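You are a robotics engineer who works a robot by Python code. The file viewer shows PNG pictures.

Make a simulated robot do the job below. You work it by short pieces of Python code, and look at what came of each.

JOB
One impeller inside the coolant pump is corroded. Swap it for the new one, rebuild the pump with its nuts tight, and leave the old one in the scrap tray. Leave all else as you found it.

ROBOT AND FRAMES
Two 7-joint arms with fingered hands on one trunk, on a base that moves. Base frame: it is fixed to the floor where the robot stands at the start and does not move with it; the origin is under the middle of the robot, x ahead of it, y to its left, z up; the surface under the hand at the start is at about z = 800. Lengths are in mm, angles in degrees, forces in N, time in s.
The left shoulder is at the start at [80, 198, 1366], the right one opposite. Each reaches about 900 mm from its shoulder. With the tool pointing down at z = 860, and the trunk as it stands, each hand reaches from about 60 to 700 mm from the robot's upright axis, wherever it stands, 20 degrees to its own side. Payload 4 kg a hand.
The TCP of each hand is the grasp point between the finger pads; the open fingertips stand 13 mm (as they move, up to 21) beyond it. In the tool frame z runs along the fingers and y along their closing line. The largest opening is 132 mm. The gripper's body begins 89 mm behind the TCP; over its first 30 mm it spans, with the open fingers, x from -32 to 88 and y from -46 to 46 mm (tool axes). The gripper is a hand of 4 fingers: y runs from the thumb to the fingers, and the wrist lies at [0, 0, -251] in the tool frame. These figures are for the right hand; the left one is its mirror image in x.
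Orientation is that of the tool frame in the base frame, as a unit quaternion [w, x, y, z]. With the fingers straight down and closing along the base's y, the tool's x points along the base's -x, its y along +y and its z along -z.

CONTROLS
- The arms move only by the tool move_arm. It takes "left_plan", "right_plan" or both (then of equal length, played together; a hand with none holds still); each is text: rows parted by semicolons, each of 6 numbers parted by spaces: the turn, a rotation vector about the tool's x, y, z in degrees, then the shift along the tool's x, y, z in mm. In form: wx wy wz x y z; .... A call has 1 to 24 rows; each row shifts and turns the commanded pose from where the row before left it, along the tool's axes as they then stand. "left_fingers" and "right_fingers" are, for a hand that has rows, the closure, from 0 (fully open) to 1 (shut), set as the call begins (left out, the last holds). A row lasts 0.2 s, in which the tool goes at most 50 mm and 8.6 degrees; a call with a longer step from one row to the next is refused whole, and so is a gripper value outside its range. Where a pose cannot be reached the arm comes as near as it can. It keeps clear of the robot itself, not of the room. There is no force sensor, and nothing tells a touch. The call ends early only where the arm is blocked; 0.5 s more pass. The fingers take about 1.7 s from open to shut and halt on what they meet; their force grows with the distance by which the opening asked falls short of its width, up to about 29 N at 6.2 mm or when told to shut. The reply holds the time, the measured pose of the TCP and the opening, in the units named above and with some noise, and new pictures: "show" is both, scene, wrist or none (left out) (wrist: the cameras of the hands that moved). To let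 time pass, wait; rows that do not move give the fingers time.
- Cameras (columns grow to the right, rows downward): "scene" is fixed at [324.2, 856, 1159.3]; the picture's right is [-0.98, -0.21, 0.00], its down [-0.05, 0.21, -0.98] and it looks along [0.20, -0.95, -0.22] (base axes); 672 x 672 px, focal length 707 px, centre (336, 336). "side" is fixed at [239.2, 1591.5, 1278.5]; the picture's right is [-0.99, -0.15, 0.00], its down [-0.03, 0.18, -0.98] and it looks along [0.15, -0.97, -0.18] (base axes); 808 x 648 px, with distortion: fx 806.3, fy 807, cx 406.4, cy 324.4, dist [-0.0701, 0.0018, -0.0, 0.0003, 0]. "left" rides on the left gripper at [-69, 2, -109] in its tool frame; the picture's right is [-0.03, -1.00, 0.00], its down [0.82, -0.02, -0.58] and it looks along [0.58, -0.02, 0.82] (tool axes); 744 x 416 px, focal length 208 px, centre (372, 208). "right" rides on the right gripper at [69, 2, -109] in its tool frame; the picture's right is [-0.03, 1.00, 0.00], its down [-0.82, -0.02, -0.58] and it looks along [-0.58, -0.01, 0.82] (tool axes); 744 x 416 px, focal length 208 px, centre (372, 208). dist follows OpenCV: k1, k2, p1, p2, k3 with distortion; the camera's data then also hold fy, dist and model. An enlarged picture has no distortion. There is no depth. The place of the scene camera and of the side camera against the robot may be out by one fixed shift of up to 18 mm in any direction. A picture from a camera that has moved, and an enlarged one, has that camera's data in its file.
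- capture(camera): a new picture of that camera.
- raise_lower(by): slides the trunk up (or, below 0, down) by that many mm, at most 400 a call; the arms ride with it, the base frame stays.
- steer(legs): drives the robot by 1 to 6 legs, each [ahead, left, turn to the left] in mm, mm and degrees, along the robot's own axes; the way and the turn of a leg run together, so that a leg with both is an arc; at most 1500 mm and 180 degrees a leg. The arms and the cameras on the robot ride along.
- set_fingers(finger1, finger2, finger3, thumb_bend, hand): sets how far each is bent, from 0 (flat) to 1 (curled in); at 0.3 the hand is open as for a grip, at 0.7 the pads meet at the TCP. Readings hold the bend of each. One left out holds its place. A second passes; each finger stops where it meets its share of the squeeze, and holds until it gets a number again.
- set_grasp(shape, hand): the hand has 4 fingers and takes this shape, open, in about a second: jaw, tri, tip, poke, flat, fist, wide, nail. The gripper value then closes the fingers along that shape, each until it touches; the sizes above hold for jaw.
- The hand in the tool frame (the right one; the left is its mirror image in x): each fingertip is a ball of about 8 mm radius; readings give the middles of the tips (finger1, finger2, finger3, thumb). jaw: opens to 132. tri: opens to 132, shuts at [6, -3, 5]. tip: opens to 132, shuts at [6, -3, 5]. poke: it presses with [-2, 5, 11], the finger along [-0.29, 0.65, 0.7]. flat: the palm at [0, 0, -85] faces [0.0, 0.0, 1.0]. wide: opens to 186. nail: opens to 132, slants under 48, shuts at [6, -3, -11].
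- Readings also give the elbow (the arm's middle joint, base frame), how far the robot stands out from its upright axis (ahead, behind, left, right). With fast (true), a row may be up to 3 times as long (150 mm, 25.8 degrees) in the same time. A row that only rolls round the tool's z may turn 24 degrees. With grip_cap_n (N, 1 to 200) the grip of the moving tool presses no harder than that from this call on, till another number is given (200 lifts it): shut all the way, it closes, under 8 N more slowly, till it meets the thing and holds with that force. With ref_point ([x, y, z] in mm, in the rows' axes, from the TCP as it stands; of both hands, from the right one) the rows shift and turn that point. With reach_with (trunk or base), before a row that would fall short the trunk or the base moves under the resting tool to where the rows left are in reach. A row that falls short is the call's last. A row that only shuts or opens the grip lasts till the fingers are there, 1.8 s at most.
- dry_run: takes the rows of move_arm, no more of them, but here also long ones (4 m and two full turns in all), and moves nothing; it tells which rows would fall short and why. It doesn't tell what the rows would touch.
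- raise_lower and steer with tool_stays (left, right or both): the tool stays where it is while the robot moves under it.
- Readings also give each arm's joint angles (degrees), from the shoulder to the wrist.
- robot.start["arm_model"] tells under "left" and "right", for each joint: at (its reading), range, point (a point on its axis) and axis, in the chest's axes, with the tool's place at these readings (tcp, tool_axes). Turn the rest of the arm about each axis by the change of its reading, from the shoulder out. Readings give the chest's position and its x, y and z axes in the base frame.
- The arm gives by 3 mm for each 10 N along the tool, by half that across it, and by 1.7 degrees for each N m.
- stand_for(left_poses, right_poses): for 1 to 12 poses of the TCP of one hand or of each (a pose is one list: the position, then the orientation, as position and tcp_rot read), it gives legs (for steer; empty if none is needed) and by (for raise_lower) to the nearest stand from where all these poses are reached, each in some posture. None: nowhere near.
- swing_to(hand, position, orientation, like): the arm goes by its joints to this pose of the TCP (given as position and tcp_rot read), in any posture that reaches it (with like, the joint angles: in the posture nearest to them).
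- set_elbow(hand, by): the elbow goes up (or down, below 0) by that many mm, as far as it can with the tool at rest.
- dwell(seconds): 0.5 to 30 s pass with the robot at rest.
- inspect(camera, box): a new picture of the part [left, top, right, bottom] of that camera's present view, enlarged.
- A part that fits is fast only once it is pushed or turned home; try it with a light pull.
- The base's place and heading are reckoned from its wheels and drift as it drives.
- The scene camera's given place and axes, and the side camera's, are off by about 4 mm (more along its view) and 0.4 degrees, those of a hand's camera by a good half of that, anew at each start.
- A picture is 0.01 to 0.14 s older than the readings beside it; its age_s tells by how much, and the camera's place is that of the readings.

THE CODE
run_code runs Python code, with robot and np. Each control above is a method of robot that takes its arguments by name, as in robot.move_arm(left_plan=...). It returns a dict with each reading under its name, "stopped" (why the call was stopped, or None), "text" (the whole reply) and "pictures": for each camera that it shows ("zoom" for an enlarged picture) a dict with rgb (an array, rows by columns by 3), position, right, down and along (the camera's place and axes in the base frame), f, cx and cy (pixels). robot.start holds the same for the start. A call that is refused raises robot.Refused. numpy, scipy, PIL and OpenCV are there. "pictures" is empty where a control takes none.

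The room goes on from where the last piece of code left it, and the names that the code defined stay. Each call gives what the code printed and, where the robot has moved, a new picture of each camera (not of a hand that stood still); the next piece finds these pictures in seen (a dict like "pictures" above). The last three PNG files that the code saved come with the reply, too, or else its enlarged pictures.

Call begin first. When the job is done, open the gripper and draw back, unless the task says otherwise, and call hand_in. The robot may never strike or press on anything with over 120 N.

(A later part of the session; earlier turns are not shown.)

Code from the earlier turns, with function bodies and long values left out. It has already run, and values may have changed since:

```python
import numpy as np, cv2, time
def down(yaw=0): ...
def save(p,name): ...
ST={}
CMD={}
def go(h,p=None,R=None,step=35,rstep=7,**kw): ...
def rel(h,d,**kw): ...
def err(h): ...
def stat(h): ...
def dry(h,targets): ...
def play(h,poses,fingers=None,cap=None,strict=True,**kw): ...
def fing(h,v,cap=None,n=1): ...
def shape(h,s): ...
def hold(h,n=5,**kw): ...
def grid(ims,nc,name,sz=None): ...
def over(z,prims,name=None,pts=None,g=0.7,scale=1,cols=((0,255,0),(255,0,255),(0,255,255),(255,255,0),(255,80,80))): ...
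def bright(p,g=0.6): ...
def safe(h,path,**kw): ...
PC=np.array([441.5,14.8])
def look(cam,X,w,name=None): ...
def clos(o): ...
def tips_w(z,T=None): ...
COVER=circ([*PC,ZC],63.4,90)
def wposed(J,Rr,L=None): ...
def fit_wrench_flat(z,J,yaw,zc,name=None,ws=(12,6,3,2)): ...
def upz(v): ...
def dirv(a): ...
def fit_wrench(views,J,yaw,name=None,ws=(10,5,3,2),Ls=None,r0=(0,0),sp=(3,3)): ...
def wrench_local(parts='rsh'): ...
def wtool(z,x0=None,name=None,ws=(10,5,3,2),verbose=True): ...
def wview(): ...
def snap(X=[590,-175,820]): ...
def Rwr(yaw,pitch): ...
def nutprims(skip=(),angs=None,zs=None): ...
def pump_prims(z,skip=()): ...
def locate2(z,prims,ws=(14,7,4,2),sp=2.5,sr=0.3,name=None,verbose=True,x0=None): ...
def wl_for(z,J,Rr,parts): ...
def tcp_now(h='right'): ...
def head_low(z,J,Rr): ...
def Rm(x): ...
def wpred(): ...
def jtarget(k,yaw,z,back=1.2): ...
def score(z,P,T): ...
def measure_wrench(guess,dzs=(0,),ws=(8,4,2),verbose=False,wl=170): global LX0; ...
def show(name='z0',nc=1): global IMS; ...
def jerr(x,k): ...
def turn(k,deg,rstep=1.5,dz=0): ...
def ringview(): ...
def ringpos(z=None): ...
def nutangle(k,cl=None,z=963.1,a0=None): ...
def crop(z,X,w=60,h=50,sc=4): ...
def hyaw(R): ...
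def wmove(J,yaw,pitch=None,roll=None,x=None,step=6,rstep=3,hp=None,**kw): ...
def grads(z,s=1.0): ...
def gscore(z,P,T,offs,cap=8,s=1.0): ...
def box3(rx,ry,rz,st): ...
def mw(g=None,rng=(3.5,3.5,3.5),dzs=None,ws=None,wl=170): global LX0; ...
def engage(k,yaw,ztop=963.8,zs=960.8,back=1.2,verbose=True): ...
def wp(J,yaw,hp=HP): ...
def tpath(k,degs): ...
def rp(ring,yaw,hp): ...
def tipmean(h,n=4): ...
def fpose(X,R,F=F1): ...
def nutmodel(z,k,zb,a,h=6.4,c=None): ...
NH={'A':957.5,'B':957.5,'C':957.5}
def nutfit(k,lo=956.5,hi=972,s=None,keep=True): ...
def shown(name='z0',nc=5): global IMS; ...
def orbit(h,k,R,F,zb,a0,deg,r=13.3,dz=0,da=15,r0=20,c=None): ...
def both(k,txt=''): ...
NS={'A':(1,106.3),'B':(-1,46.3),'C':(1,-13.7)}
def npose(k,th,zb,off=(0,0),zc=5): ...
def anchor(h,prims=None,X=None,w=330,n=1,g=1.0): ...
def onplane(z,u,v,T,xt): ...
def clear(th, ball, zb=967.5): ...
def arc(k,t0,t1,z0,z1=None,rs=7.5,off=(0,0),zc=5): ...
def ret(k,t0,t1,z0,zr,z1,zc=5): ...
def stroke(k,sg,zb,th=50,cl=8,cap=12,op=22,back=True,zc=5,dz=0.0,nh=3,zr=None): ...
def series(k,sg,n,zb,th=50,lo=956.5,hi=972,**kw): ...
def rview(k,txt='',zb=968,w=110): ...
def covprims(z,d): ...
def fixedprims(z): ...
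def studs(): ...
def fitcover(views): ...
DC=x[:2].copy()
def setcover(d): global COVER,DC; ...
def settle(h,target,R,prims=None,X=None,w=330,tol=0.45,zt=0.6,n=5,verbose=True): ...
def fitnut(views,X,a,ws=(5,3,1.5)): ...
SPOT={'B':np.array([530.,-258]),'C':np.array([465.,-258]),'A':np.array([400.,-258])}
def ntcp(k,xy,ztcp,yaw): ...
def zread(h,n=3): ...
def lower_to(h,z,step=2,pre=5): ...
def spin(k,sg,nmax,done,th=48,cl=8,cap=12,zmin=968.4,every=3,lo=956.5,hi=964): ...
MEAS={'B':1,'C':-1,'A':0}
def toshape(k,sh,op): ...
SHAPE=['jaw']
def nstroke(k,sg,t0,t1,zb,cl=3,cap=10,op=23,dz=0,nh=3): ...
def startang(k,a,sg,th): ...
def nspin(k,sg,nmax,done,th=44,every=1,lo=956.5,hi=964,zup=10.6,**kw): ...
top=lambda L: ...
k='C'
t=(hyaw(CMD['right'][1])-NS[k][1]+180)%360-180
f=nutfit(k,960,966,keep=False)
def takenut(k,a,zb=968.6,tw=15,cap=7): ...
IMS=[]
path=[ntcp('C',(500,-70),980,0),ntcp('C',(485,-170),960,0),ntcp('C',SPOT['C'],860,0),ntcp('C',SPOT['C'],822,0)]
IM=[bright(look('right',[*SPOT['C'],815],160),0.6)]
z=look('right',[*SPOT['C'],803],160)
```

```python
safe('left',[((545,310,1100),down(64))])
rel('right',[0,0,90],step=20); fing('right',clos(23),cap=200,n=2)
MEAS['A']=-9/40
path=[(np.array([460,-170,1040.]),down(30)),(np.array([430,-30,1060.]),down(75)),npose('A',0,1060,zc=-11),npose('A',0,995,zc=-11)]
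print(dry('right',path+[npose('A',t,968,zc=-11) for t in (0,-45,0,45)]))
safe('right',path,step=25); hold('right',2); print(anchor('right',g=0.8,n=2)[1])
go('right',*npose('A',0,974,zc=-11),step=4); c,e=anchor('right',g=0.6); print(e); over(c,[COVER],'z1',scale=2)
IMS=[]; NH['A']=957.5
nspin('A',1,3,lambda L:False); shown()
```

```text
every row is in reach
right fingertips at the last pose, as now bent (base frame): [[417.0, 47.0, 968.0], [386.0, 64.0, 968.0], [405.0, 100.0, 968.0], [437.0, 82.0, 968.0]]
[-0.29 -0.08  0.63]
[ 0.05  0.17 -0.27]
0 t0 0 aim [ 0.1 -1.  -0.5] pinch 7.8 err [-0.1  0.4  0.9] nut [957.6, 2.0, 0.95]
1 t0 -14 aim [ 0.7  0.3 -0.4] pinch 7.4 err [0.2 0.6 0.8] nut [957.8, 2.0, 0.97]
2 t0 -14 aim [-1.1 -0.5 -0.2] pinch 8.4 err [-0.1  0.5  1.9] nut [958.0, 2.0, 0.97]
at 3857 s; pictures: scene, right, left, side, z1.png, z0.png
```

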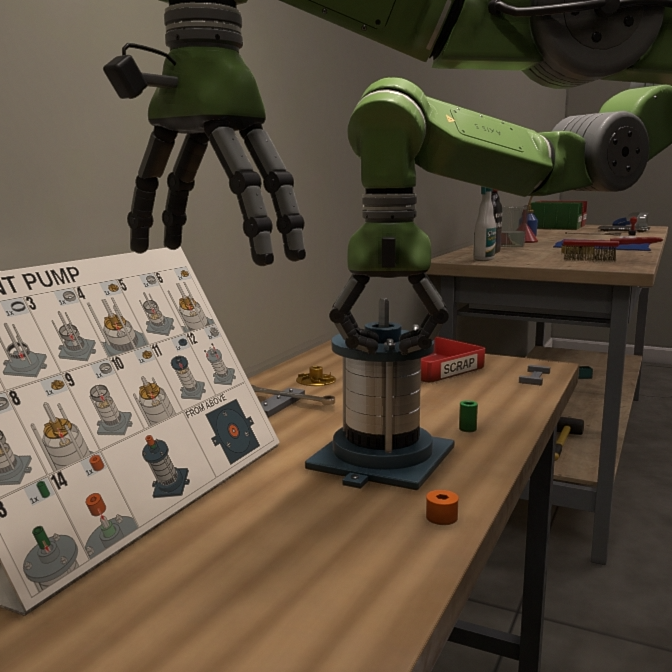

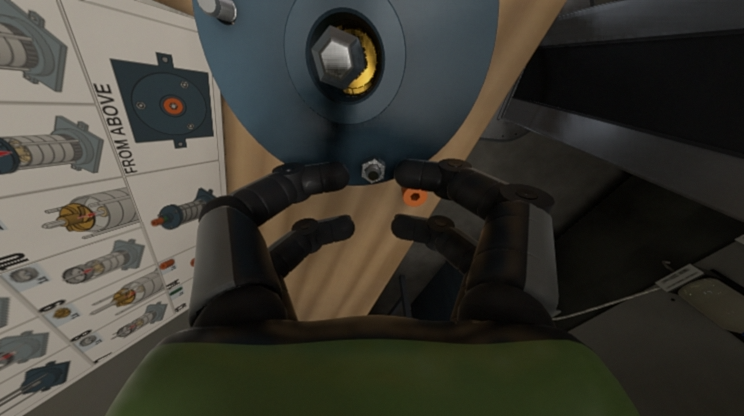

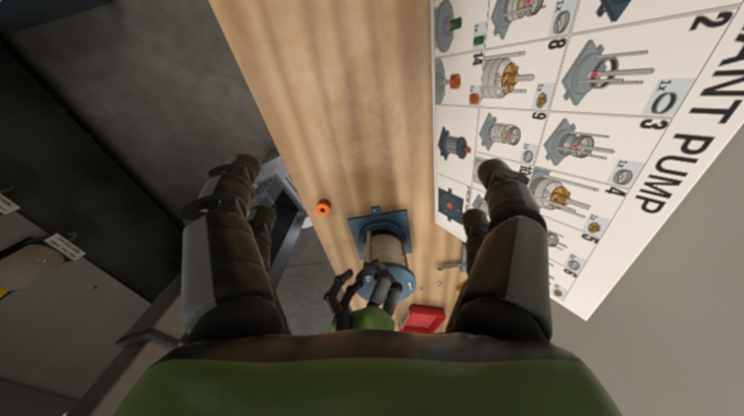

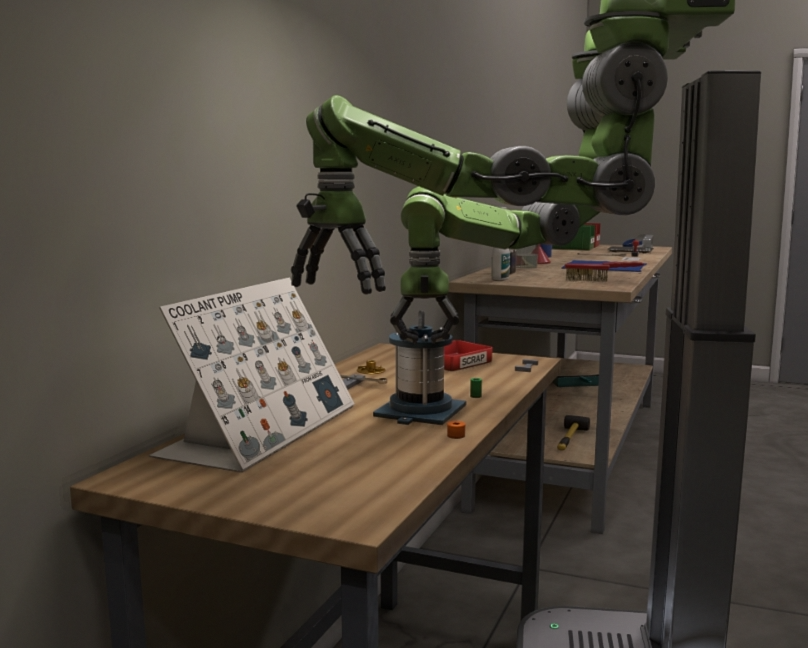

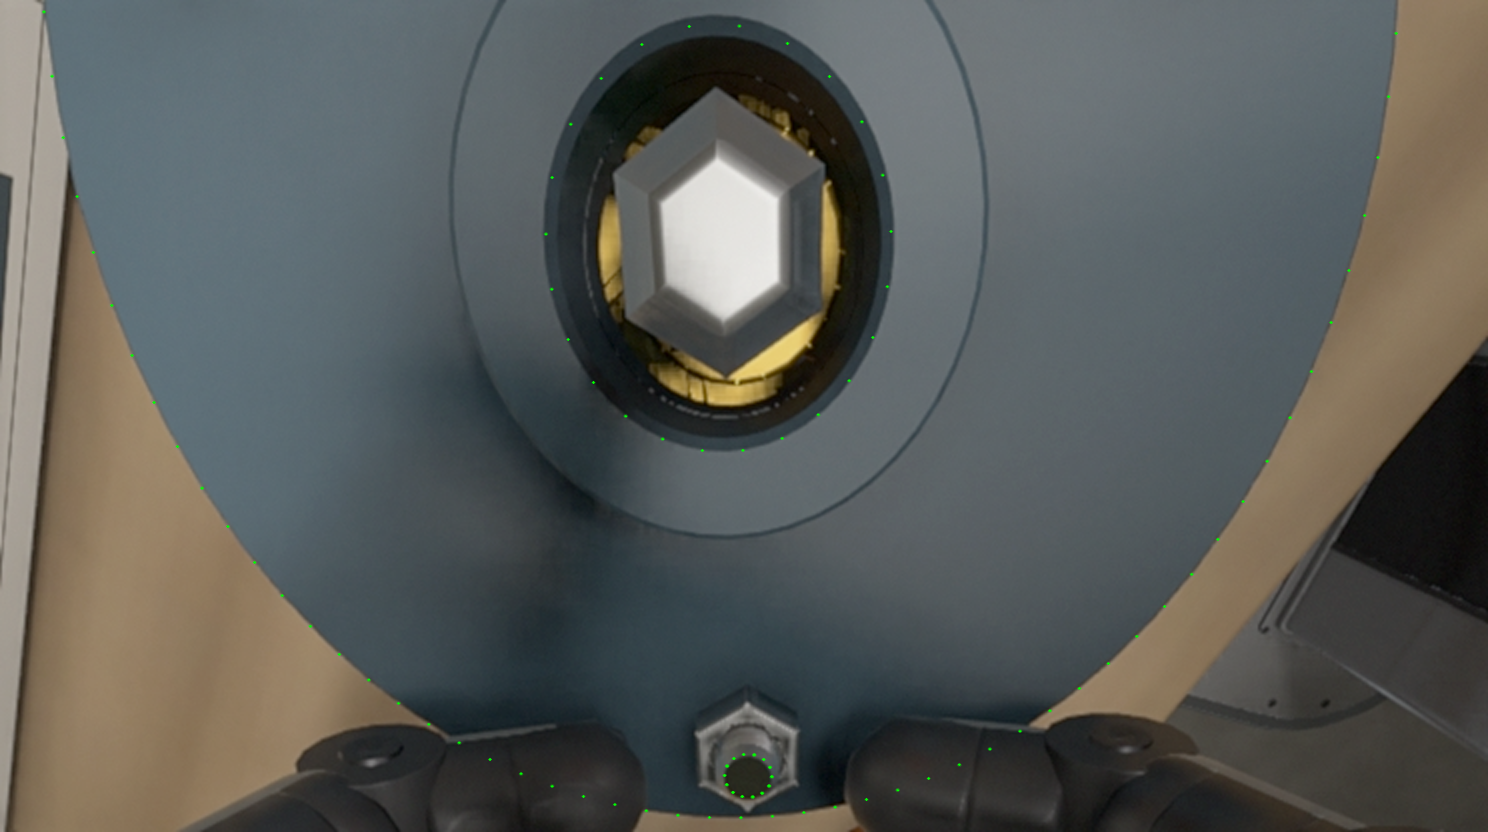

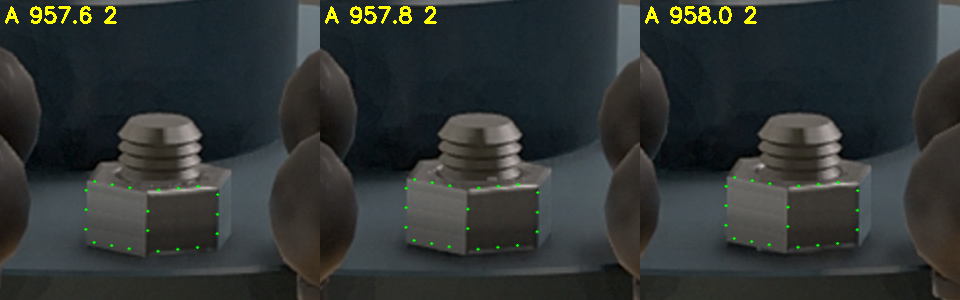

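```python
IMS=[]
top=lambda L: len(L)>=4 and min(l[0] for l in L[-4:])>=961.6
ok=nspin('A',1,24,top,every=3); print(ok); shown('z1')
if ok:
    f=nutfit('A',960,966,keep=False); takenut('A',f[1]); grid(IMS,3,'z0'); IMS=[]
```

```text
0 t0 -18 aim [1.1 0.2 0. ] pinch 7.4 err [-0.9  0.2  1.6] nut [958.1, 2.0, 0.98]
1 t0 -14 aim [ 1.3 -0.3 -0.1] pinch 6.9 err [ 0.9 -0.4  1.3] nut [958.3, 0.0, 0.97]
2 t0 -16 aim [0.7 1.  0.8] pinch 7.4 err [ 0.5 -0.6  0.2] nut [958.4, 0.0, 0.94]
3 t0 -16 aim [ 0.5 -0.3 -0. ] pinch 7.5 err [0.7 0.7 0.2] nut [958.8, 2.0, 0.99]
4 t0 -14 aim [ 1.1 -1.5  0.7] pinch 6.3 err [ 0.9 -0.6 -1. ] nut [958.9, 0.0, 1.0]
5 t0 -16 aim [ 0.4 -1.1 -0.6] pinch 7.3 err [0.4 0.2 1.1] nut [959.2, 0.0, 1.0]
6 t0 -16 aim [-0.7 -0.4 -0. ] pinch 7.3 err [ 0.1 -0.6  1.6] nut [959.2, 0.0, 1.0]
7 t0 -16 aim [ 1.  -0.9 -1. ] pinch 6.4 err [0.9 0.2 1.4] nut [959.6, 2.0, 0.97]
8 t0 -14 aim [-0.1 -1.2 -0.2] pinch 6.7 err [ 0.8 -0.4  1.4] nut [959.6, 2.0, 0.99]
9 t0 -14 aim [ 0.7 -0.6  1.1] pinch 8.6 err [-0.3  0.4  1.6] nut [960.1, 0.0, 1.0]
10 t0 -16 aim [ 1.3 -0.9 -0.2] pinch 7.0 err [0.5 0.2 0.9] nut [960.0, 0.0, 0.96]
11 t0 -16 aim [ 0.3  0.6 -0.6] pinch 7.1 err [-0.3  0.2  1.8] nut [960.1, 0.0, 0.99]
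12 t0 -16 aim [ 0.6 -1.9 -0.6] pinch 7.3 err [-0.2 -0.4  2.3] nut [960.4, 0.0, 0.99]
13 t0 -16 aim [-0.  -0.1  0.9] pinch 7.7 err [0.7 0.8 0.2] nut [960.9, 0.0, 0.97]
14 t0 -16 aim [ 0.8 -1.2 -0.2] pinch 7.4 err [ 0.2 -0.8  1.2] nut [960.8, 0.0, 1.0]
15 t0 -16 aim [ 0.2 -0.8  0.1] pinch 8.1 err [-1.8 -1.6  1.6] nut [961.1, 0.0, 1.0]
16 t0 -16 aim [ 0.9 -0.4  0.1] pinch 7.1 err [ 0.5 -1.3  1.4] nut [961.5, 2.0, 0.99]
17 t0 -14 aim [ 0.1 -0.2 -0.5] pinch 7.3 err [ 0.3 -1.   2.5] nut [961.7, 0.0, 1.0]
18 t0 -16 aim [ 0.2 -1.1  0.4] pinch 7.1 err [ 0.8 -0.3  1.2] nut [961.9, 2.0, 1.0]
19 t0 -14 aim [ 0.8 -1.   0. ] pinch 6.8 err [ 0.2  0.5 -0.9] nut [962.1, 0.0, 0.98]
20 t0 -16 aim [ 0.4 -0.3  0.5] pinch 8.3 err [ 0.6 -0.6  0.5] nut [962.2, 6.0, 0.97]
True
  e [-0.58 -0.06 -0.85]  e [ 0.02 -0.37  0.66]
[[17.7, 11.4, -11.3], [-18.5, 6.0, -12.2], [-18.0, -5.5, -12.6], [17.8, -13.2, -10.1]]
[[17.7, 11.4, -11.3], [-18.5, 6.0, -12.2], [-18.0, -5.5, -12.6], [17.8, -13.2, -10.1]] (array([-0.89,  0.01,  1.1 ]), array([-0.19,  0.13, -0.04]))
[[17.7, 11.4, -11.3], [-18.5, 6.0, -12.2], [-18.0, -5.5, -12.6], [17.8, -13.2, -10.1]] (array([-0.19,  0.01, -0.8 ]), array([-0.19,  0.13, -0.04]))
at 4040 s; pictures: scene, right, side, z1.png, z0.png
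```

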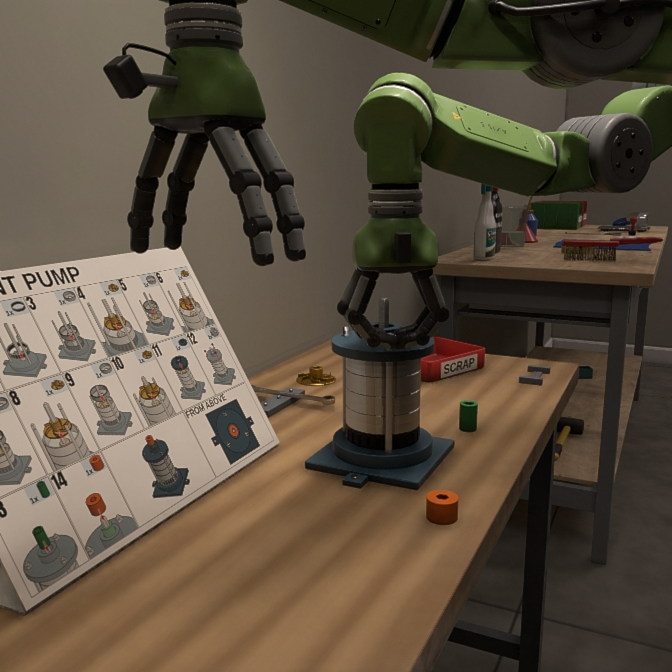

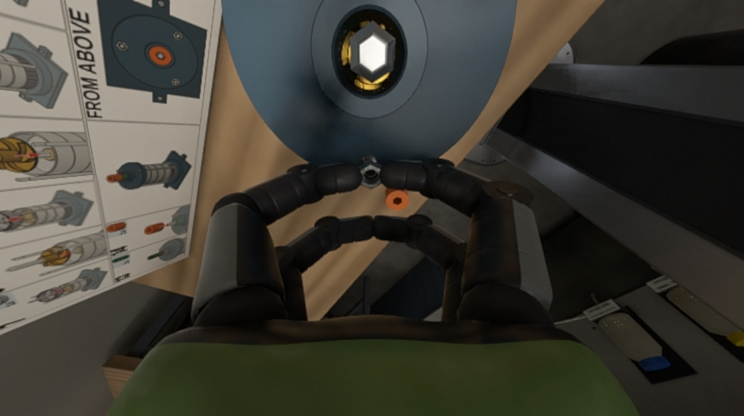

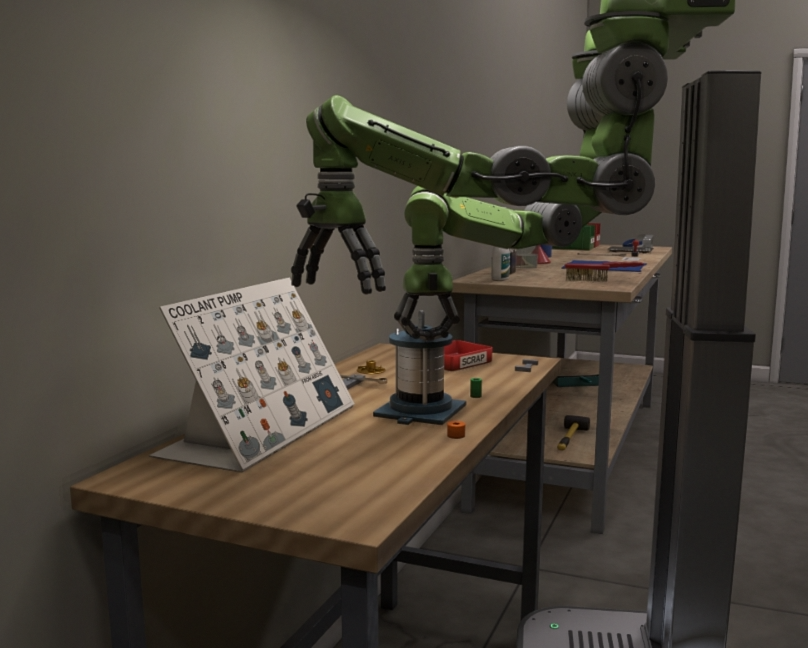

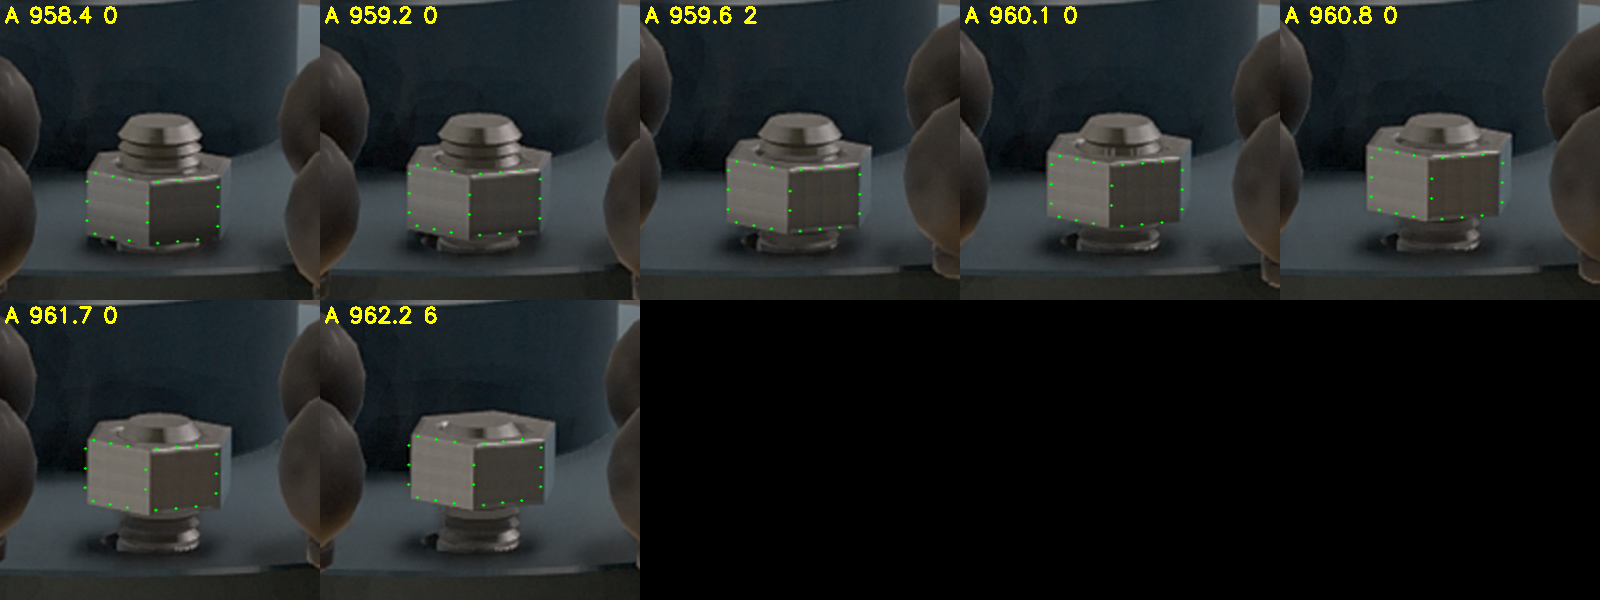

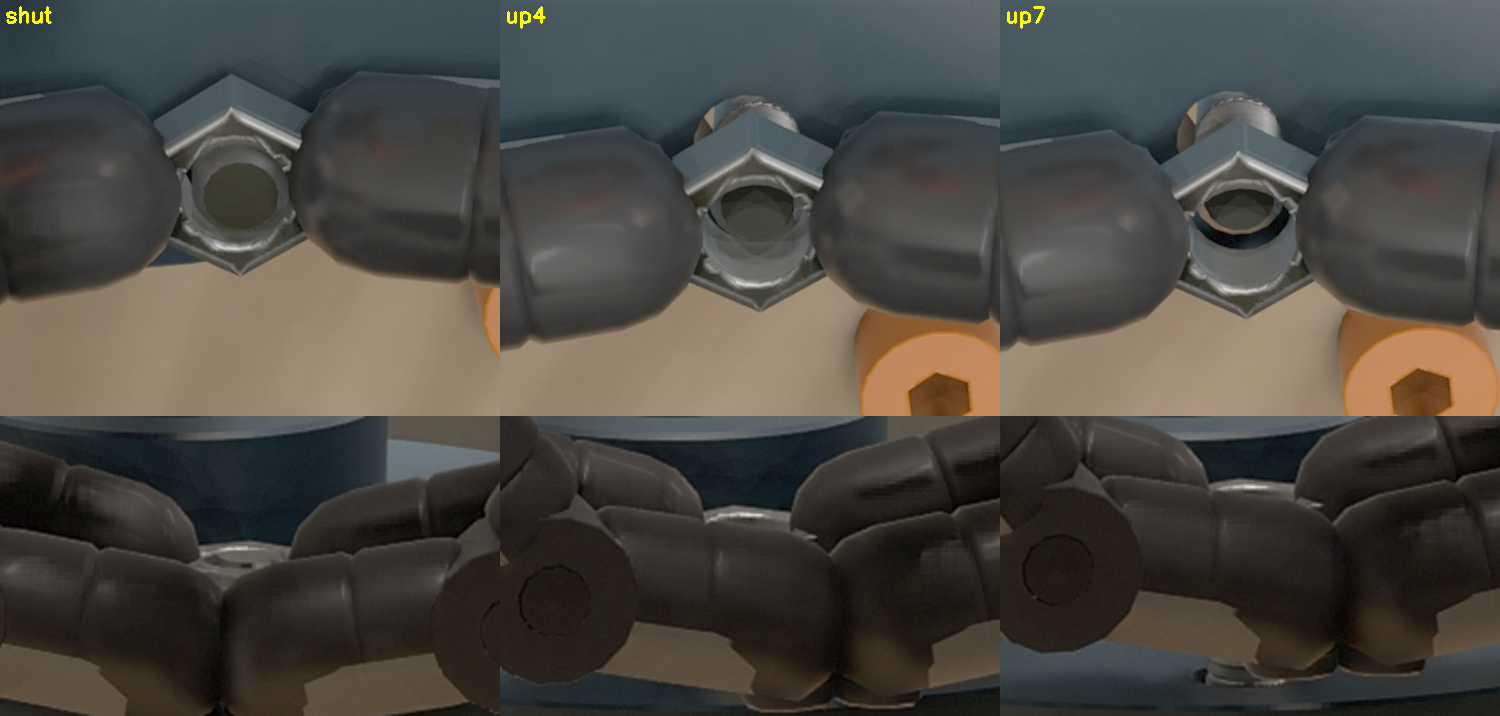

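```python
rel('right',[0,0,14],step=2)
path=[ntcp('A',(450,95),1000,95),ntcp('A',(520,60),1010,60),ntcp('A',(525,-50),1000,30),ntcp('A',(470,-170),960,10),ntcp('A',SPOT['A'],870,0),ntcp('A',SPOT['A'],822,0)]
safe('right',path,step=14,rstep=3.5); hold('right',2); stat('right')
IM=[bright(look('right',[*SPOT['A'],815],160),0.6)]
print(lower_to('right',797.9),ST['right_fingertips'])
IM.append(bright(look('right',[*SPOT['A'],803],160),0.6))
fing('right',clos(24),cap=5,n=4); IM.append(bright(look('right',[*SPOT['A'],803],160),0.6))
rel('right',[0,0,25],step=4); z=look('right',[*SPOT['A'],803],160); IM.append(bright(z,0.6)); grid(IM,2,'z0')
rel('right',[30,20,90],step=20)
```

```text
right pos [ 416.1 -256.2  821. ] err [-1.9  1.8 -1. ] [ 0.    0.46 -0.  ] open 3.8 q [10.2, -13.6, 27.5, 75.9, 144.8, 109.5, 44.4] chest 1427.1 t 4056.2
[ 415.7 -257.5  798.7] [[18.1, 11.2, -11.4], [-18.5, 6.0, -12.2], [-18.0, -5.5, -12.6], [17.8, -13.4, -9.6]]
at 4068 s; pictures: scene, right, side, z0.png
```

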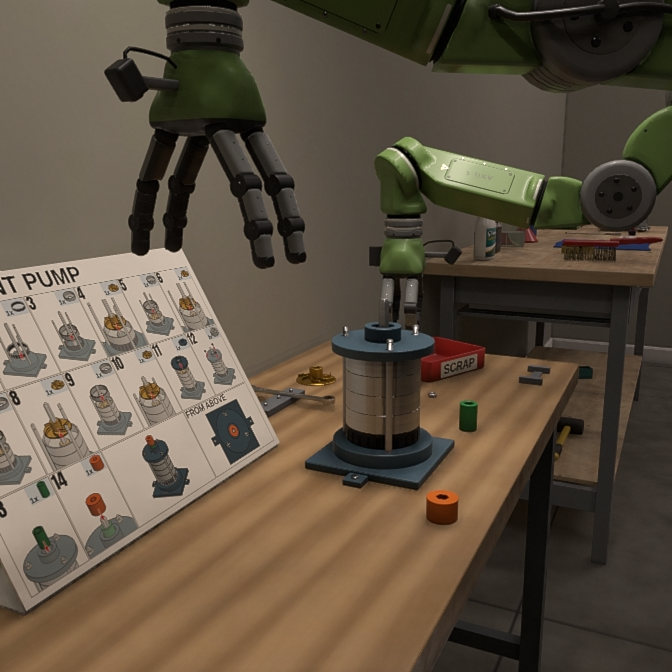

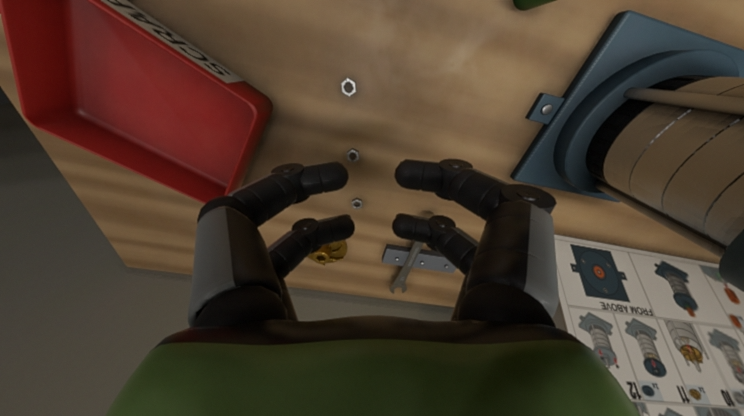

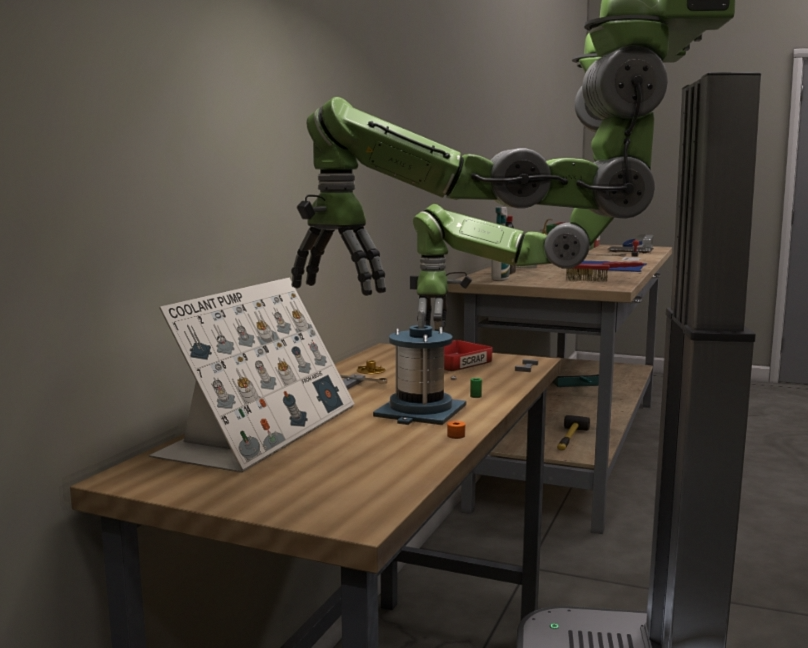

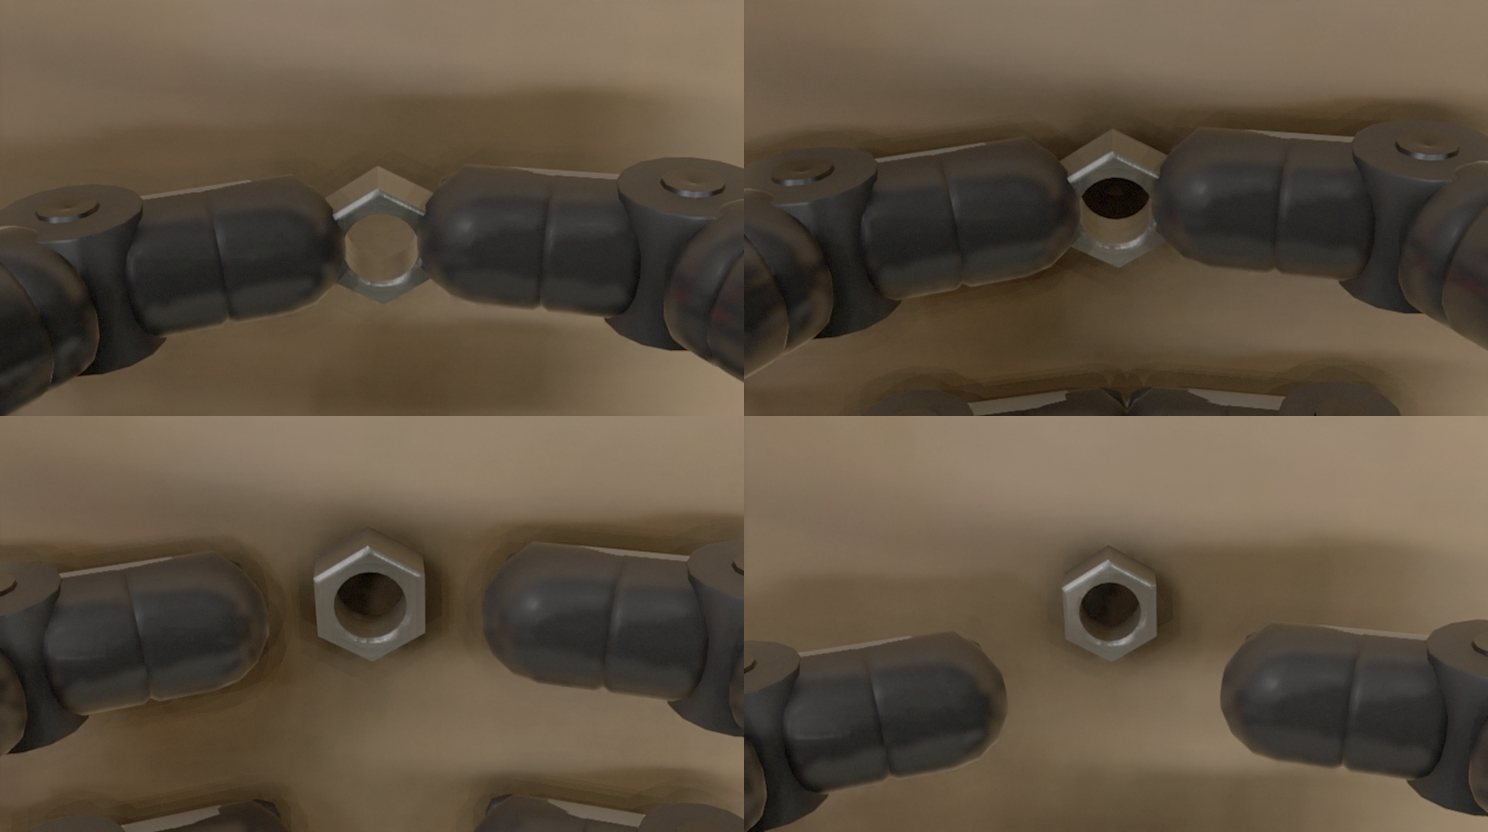

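```python
safe('right',[(np.array([440,-170,1050.]),down(10))]); shape('right','jaw'); SHAPE[0]='jaw'; fing('right',clos(52),cap=200,n=6)
safe('left',[((560,380,1110),down(70))])
CS=np.array([445.,205]); RC=down(16.3); Cc=PC+DC
print(dry('right',[((*Cc,1050),RC),((*Cc,973),RC),((*Cc,1055),RC),((*CS,1055),RC),((*CS,815),RC)]))
safe('right',[((*Cc,1050),RC),((*Cc,1000),RC)],step=20); hold('right',2); print(anchor('right',g=0.8,n=2)[1])
go('right',(*Cc,978),RC,step=4); print(anchor('right',g=0.6)[1]); go('right',(*Cc,973.5),RC,step=2); c=settle('right',(*Cc,973.5),RC,tol=0.6,n=3)
over(c,[COVER],'z1',scale=2); s=look('scene',[*PC,975],135); save(bright(s,0.7),'z0'); print(tips_w(c))
```

```text
right hand would fall short: row 5 (row 5: the arm is stretched; short by 14.0 mm and 0.0 degrees; the last pose is in reach with the trunk moved by -150.0 mm; with reach_with the robot looks for a place from which the rows are in reach)
right fingertips at the last pose, as now bent (base frame): [[418.0, 233.0, 810.0], [453.0, 243.0, 810.0], [472.0, 178.0, 810.0], [437.0, 168.0, 809.0]]
[-1.03  0.28 -0.12]
[ 1.51 -0.25 -0.21]
  e [-0.33  0.26  0.1 ]
[[414.52  42.61 968.47]
 [448.41  53.52 968.96]
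 [469.18 -11.13 969.23]
 [434.73 -22.22 967.73]]
at 4083 s; pictures: scene, right, left, side, z1.png, z0.png
```

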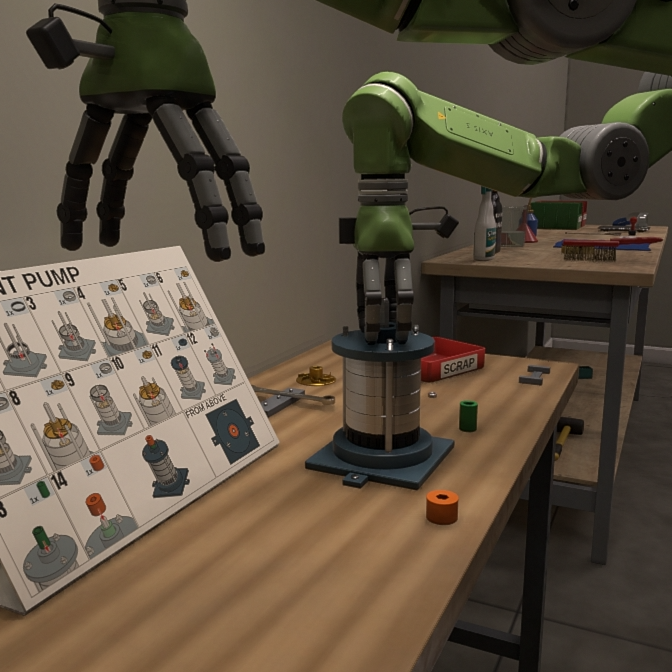

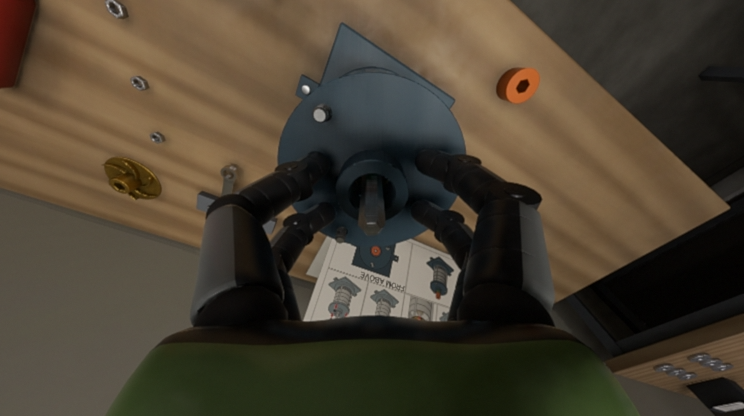

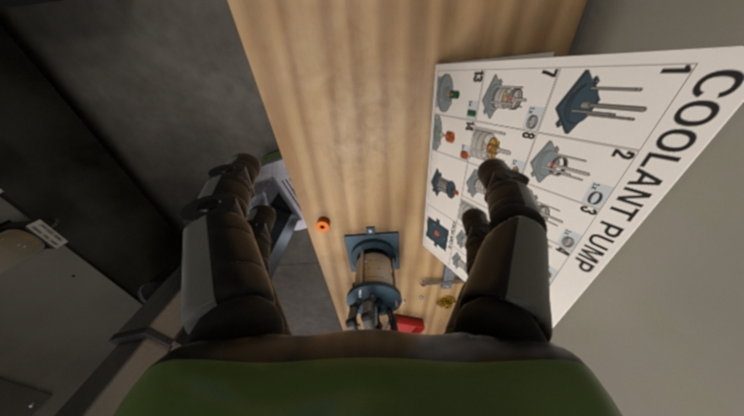

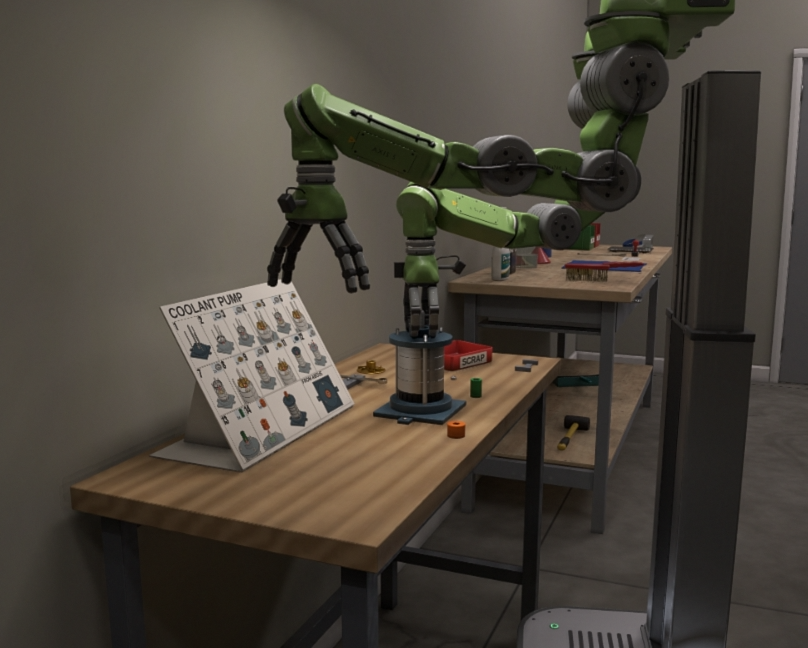

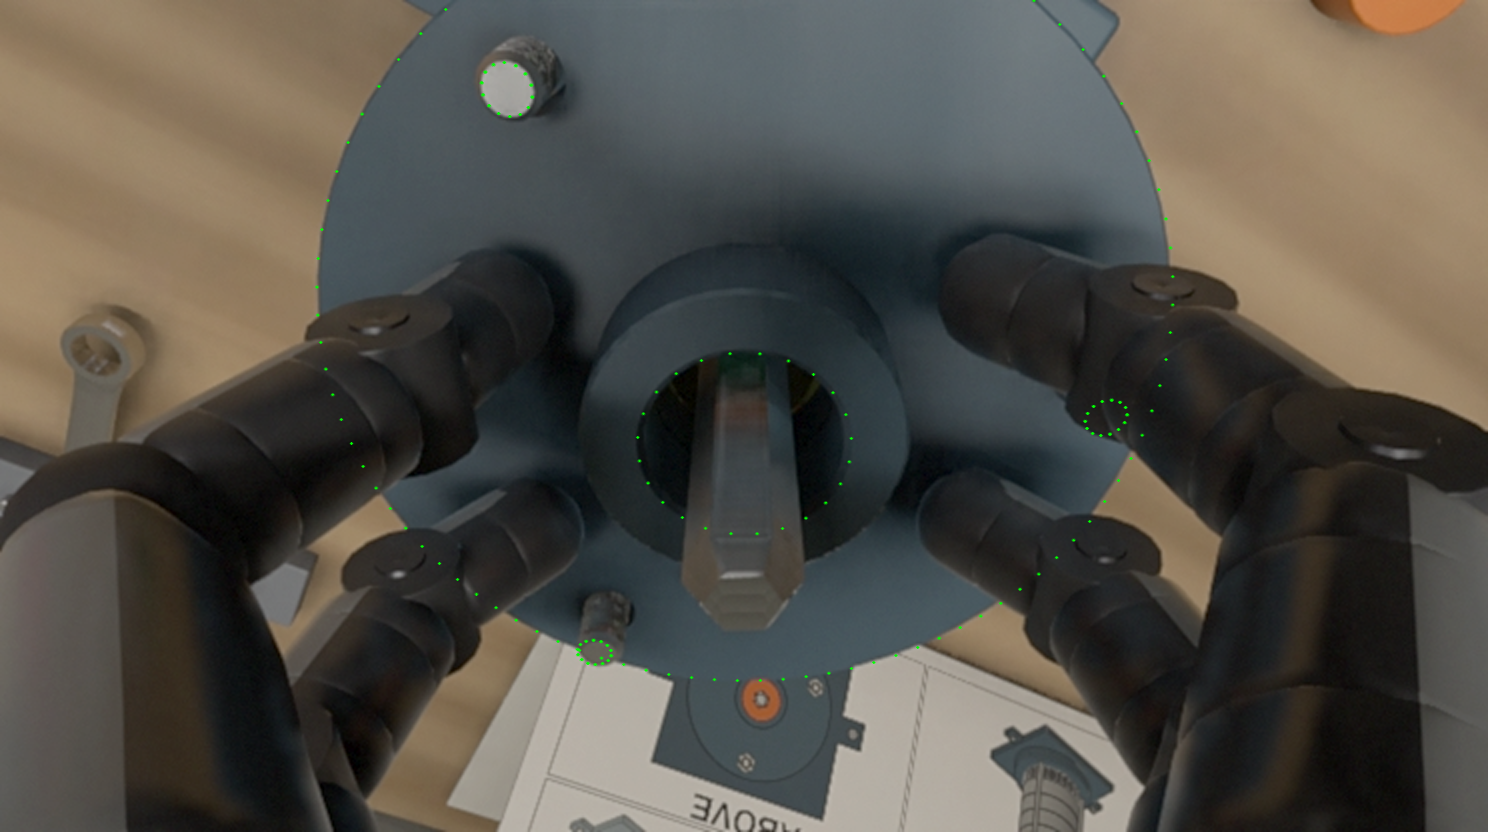

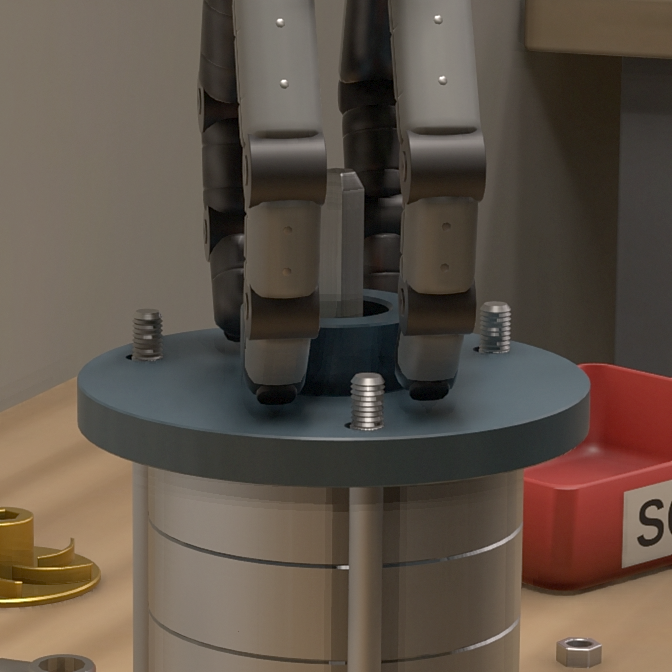

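```python
CS=np.array([440.,-166])
print(dry('right',[((*Cc,1055),RC),((*CS,1055),RC),((*CS,815),RC)]))
print(fing('right',1.0,cap=7,n=1),ST['right_fingertips']); print(fing('right',1.0,cap=200,n=4),ST['right_fingertips'],err('right'))
IM=[bright(look('scene',[*PC,965],135),0.7)]
rel('right',[0,0,6],step=1); print(ST['right_fingertips'],err('right')); IM.append(bright(look('scene',[*PC,965],135),0.7))
grid(IM,2,'z0')
```

```text
every row is in reach
right fingertips at the last pose, as now bent (base frame): [[411.0, -139.0, 811.0], [446.0, -129.0, 810.0], [465.0, -194.0, 811.0], [430.0, -204.0, 810.0]]
27.6 [[18.1, 21.9, 5.0], [-18.1, 21.9, 4.9], [-17.7, -20.7, 4.9], [18.5, -21.6, 5.5]]
23.9 [[17.6, 17.5, 3.8], [-18.3, 17.7, 3.6], [-17.9, -18.7, 4.5], [20.4, -14.3, 3.0]] (array([ 0.5 ,  0.97, -0.45]), array([0.03, 0.58, 0.14]))
[[18.4, 19.4, 5.6], [-18.3, 17.7, 3.6], [-18.3, -16.6, 3.5], [20.4, -14.3, 3.0]] (array([ 0.8 ,  0.17, -3.25]), array([-0.28,  0.31,  0.14]))
at 4088 s; pictures: scene, right, side, z0.png
```

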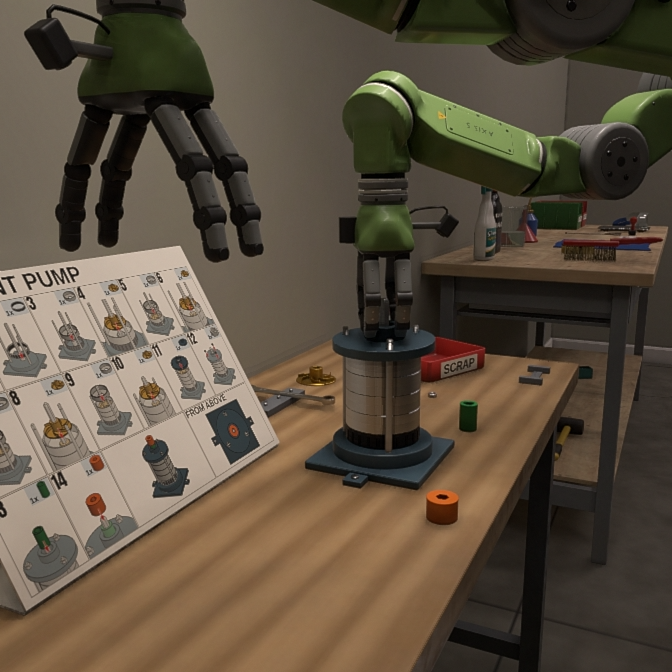

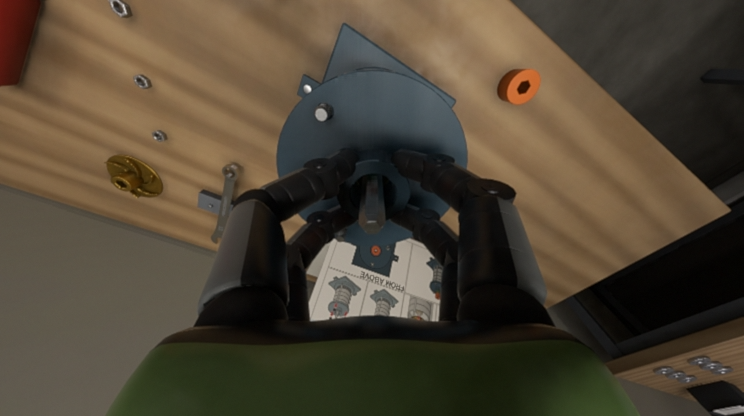

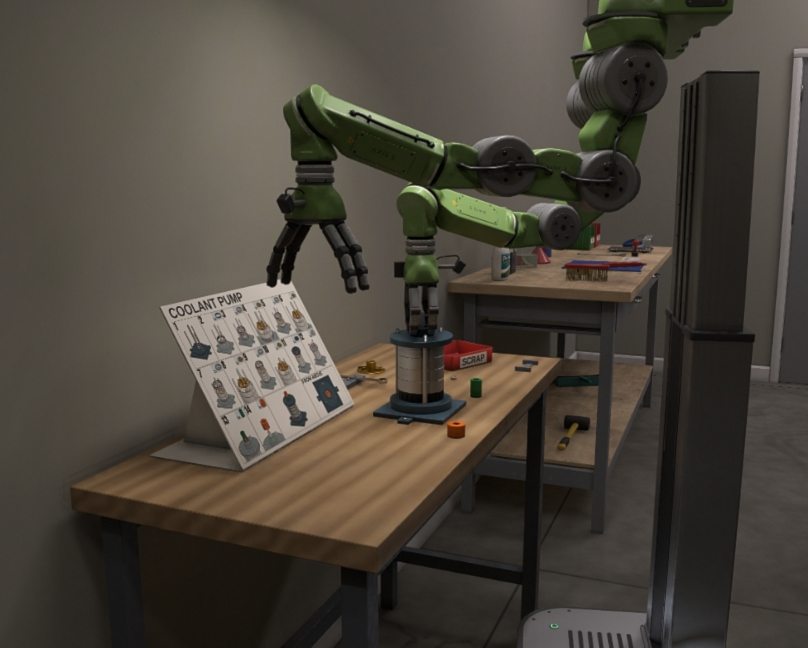

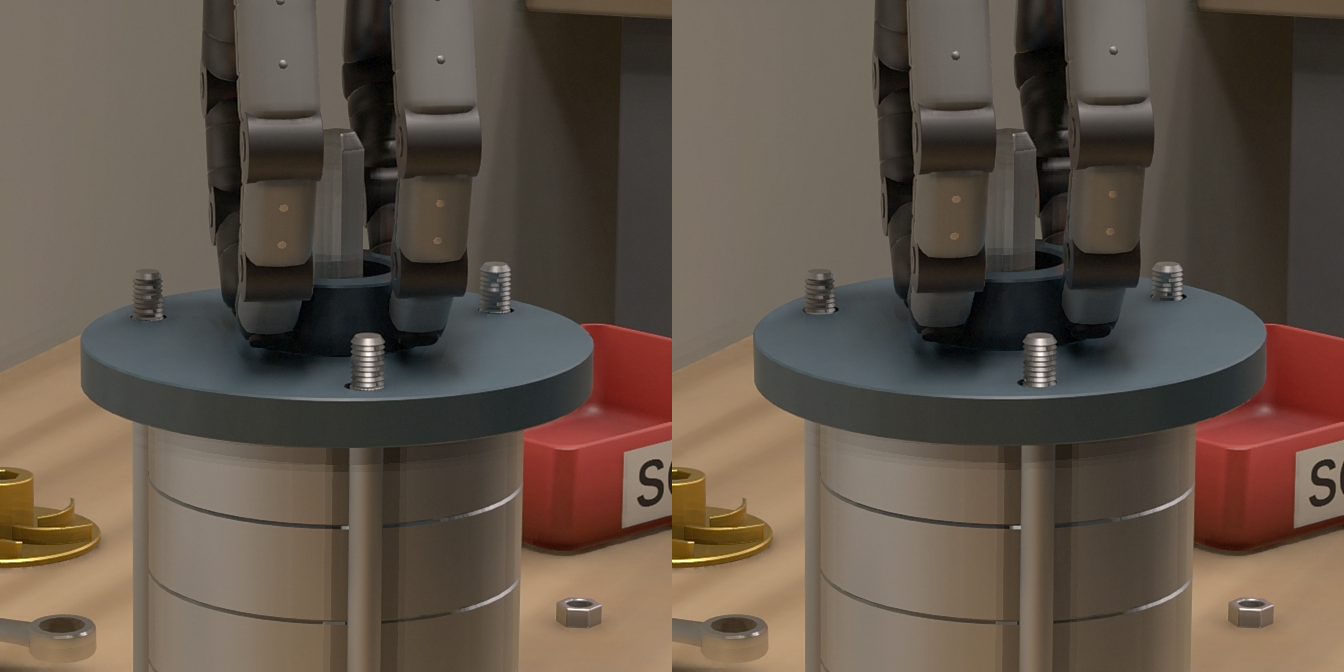

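```python
IM=[]
for dz in (4,6,10):
    rel('right',[0,0,dz],step=1.5); e=err('right'); print(ST['right_fingertips'],e); IM.append(bright(look('scene',[*PC,975],135),0.7))
    if e[0][2]<-7: break
grid(IM,2,'z0')
```

```text
[[18.4, 19.4, 5.6], [-18.0, 17.6, 5.2], [-18.3, -16.6, 3.5], [20.7, -14.2, 3.6]] (array([ 1.  ,  0.17, -1.75]), array([-0.42,  0.52,  0.03]))
[[18.4, 19.4, 5.6], [-18.0, 17.6, 5.2], [-18.3, -16.6, 3.5], [20.7, -14.2, 3.6]] (array([ 1.1 , -0.63, -2.95]), array([-0.41,  0.4 ,  0.03]))
[[18.4, 19.4, 5.6], [-18.0, 17.6, 5.2], [-18.3, -16.6, 3.5], [21.6, -14.3, 3.3]] (array([ 1.1 ,  0.27, -2.85]), array([-0.52,  0.39, -0.2 ]))
at 4092 s; pictures: scene, right, side, z0.png
```

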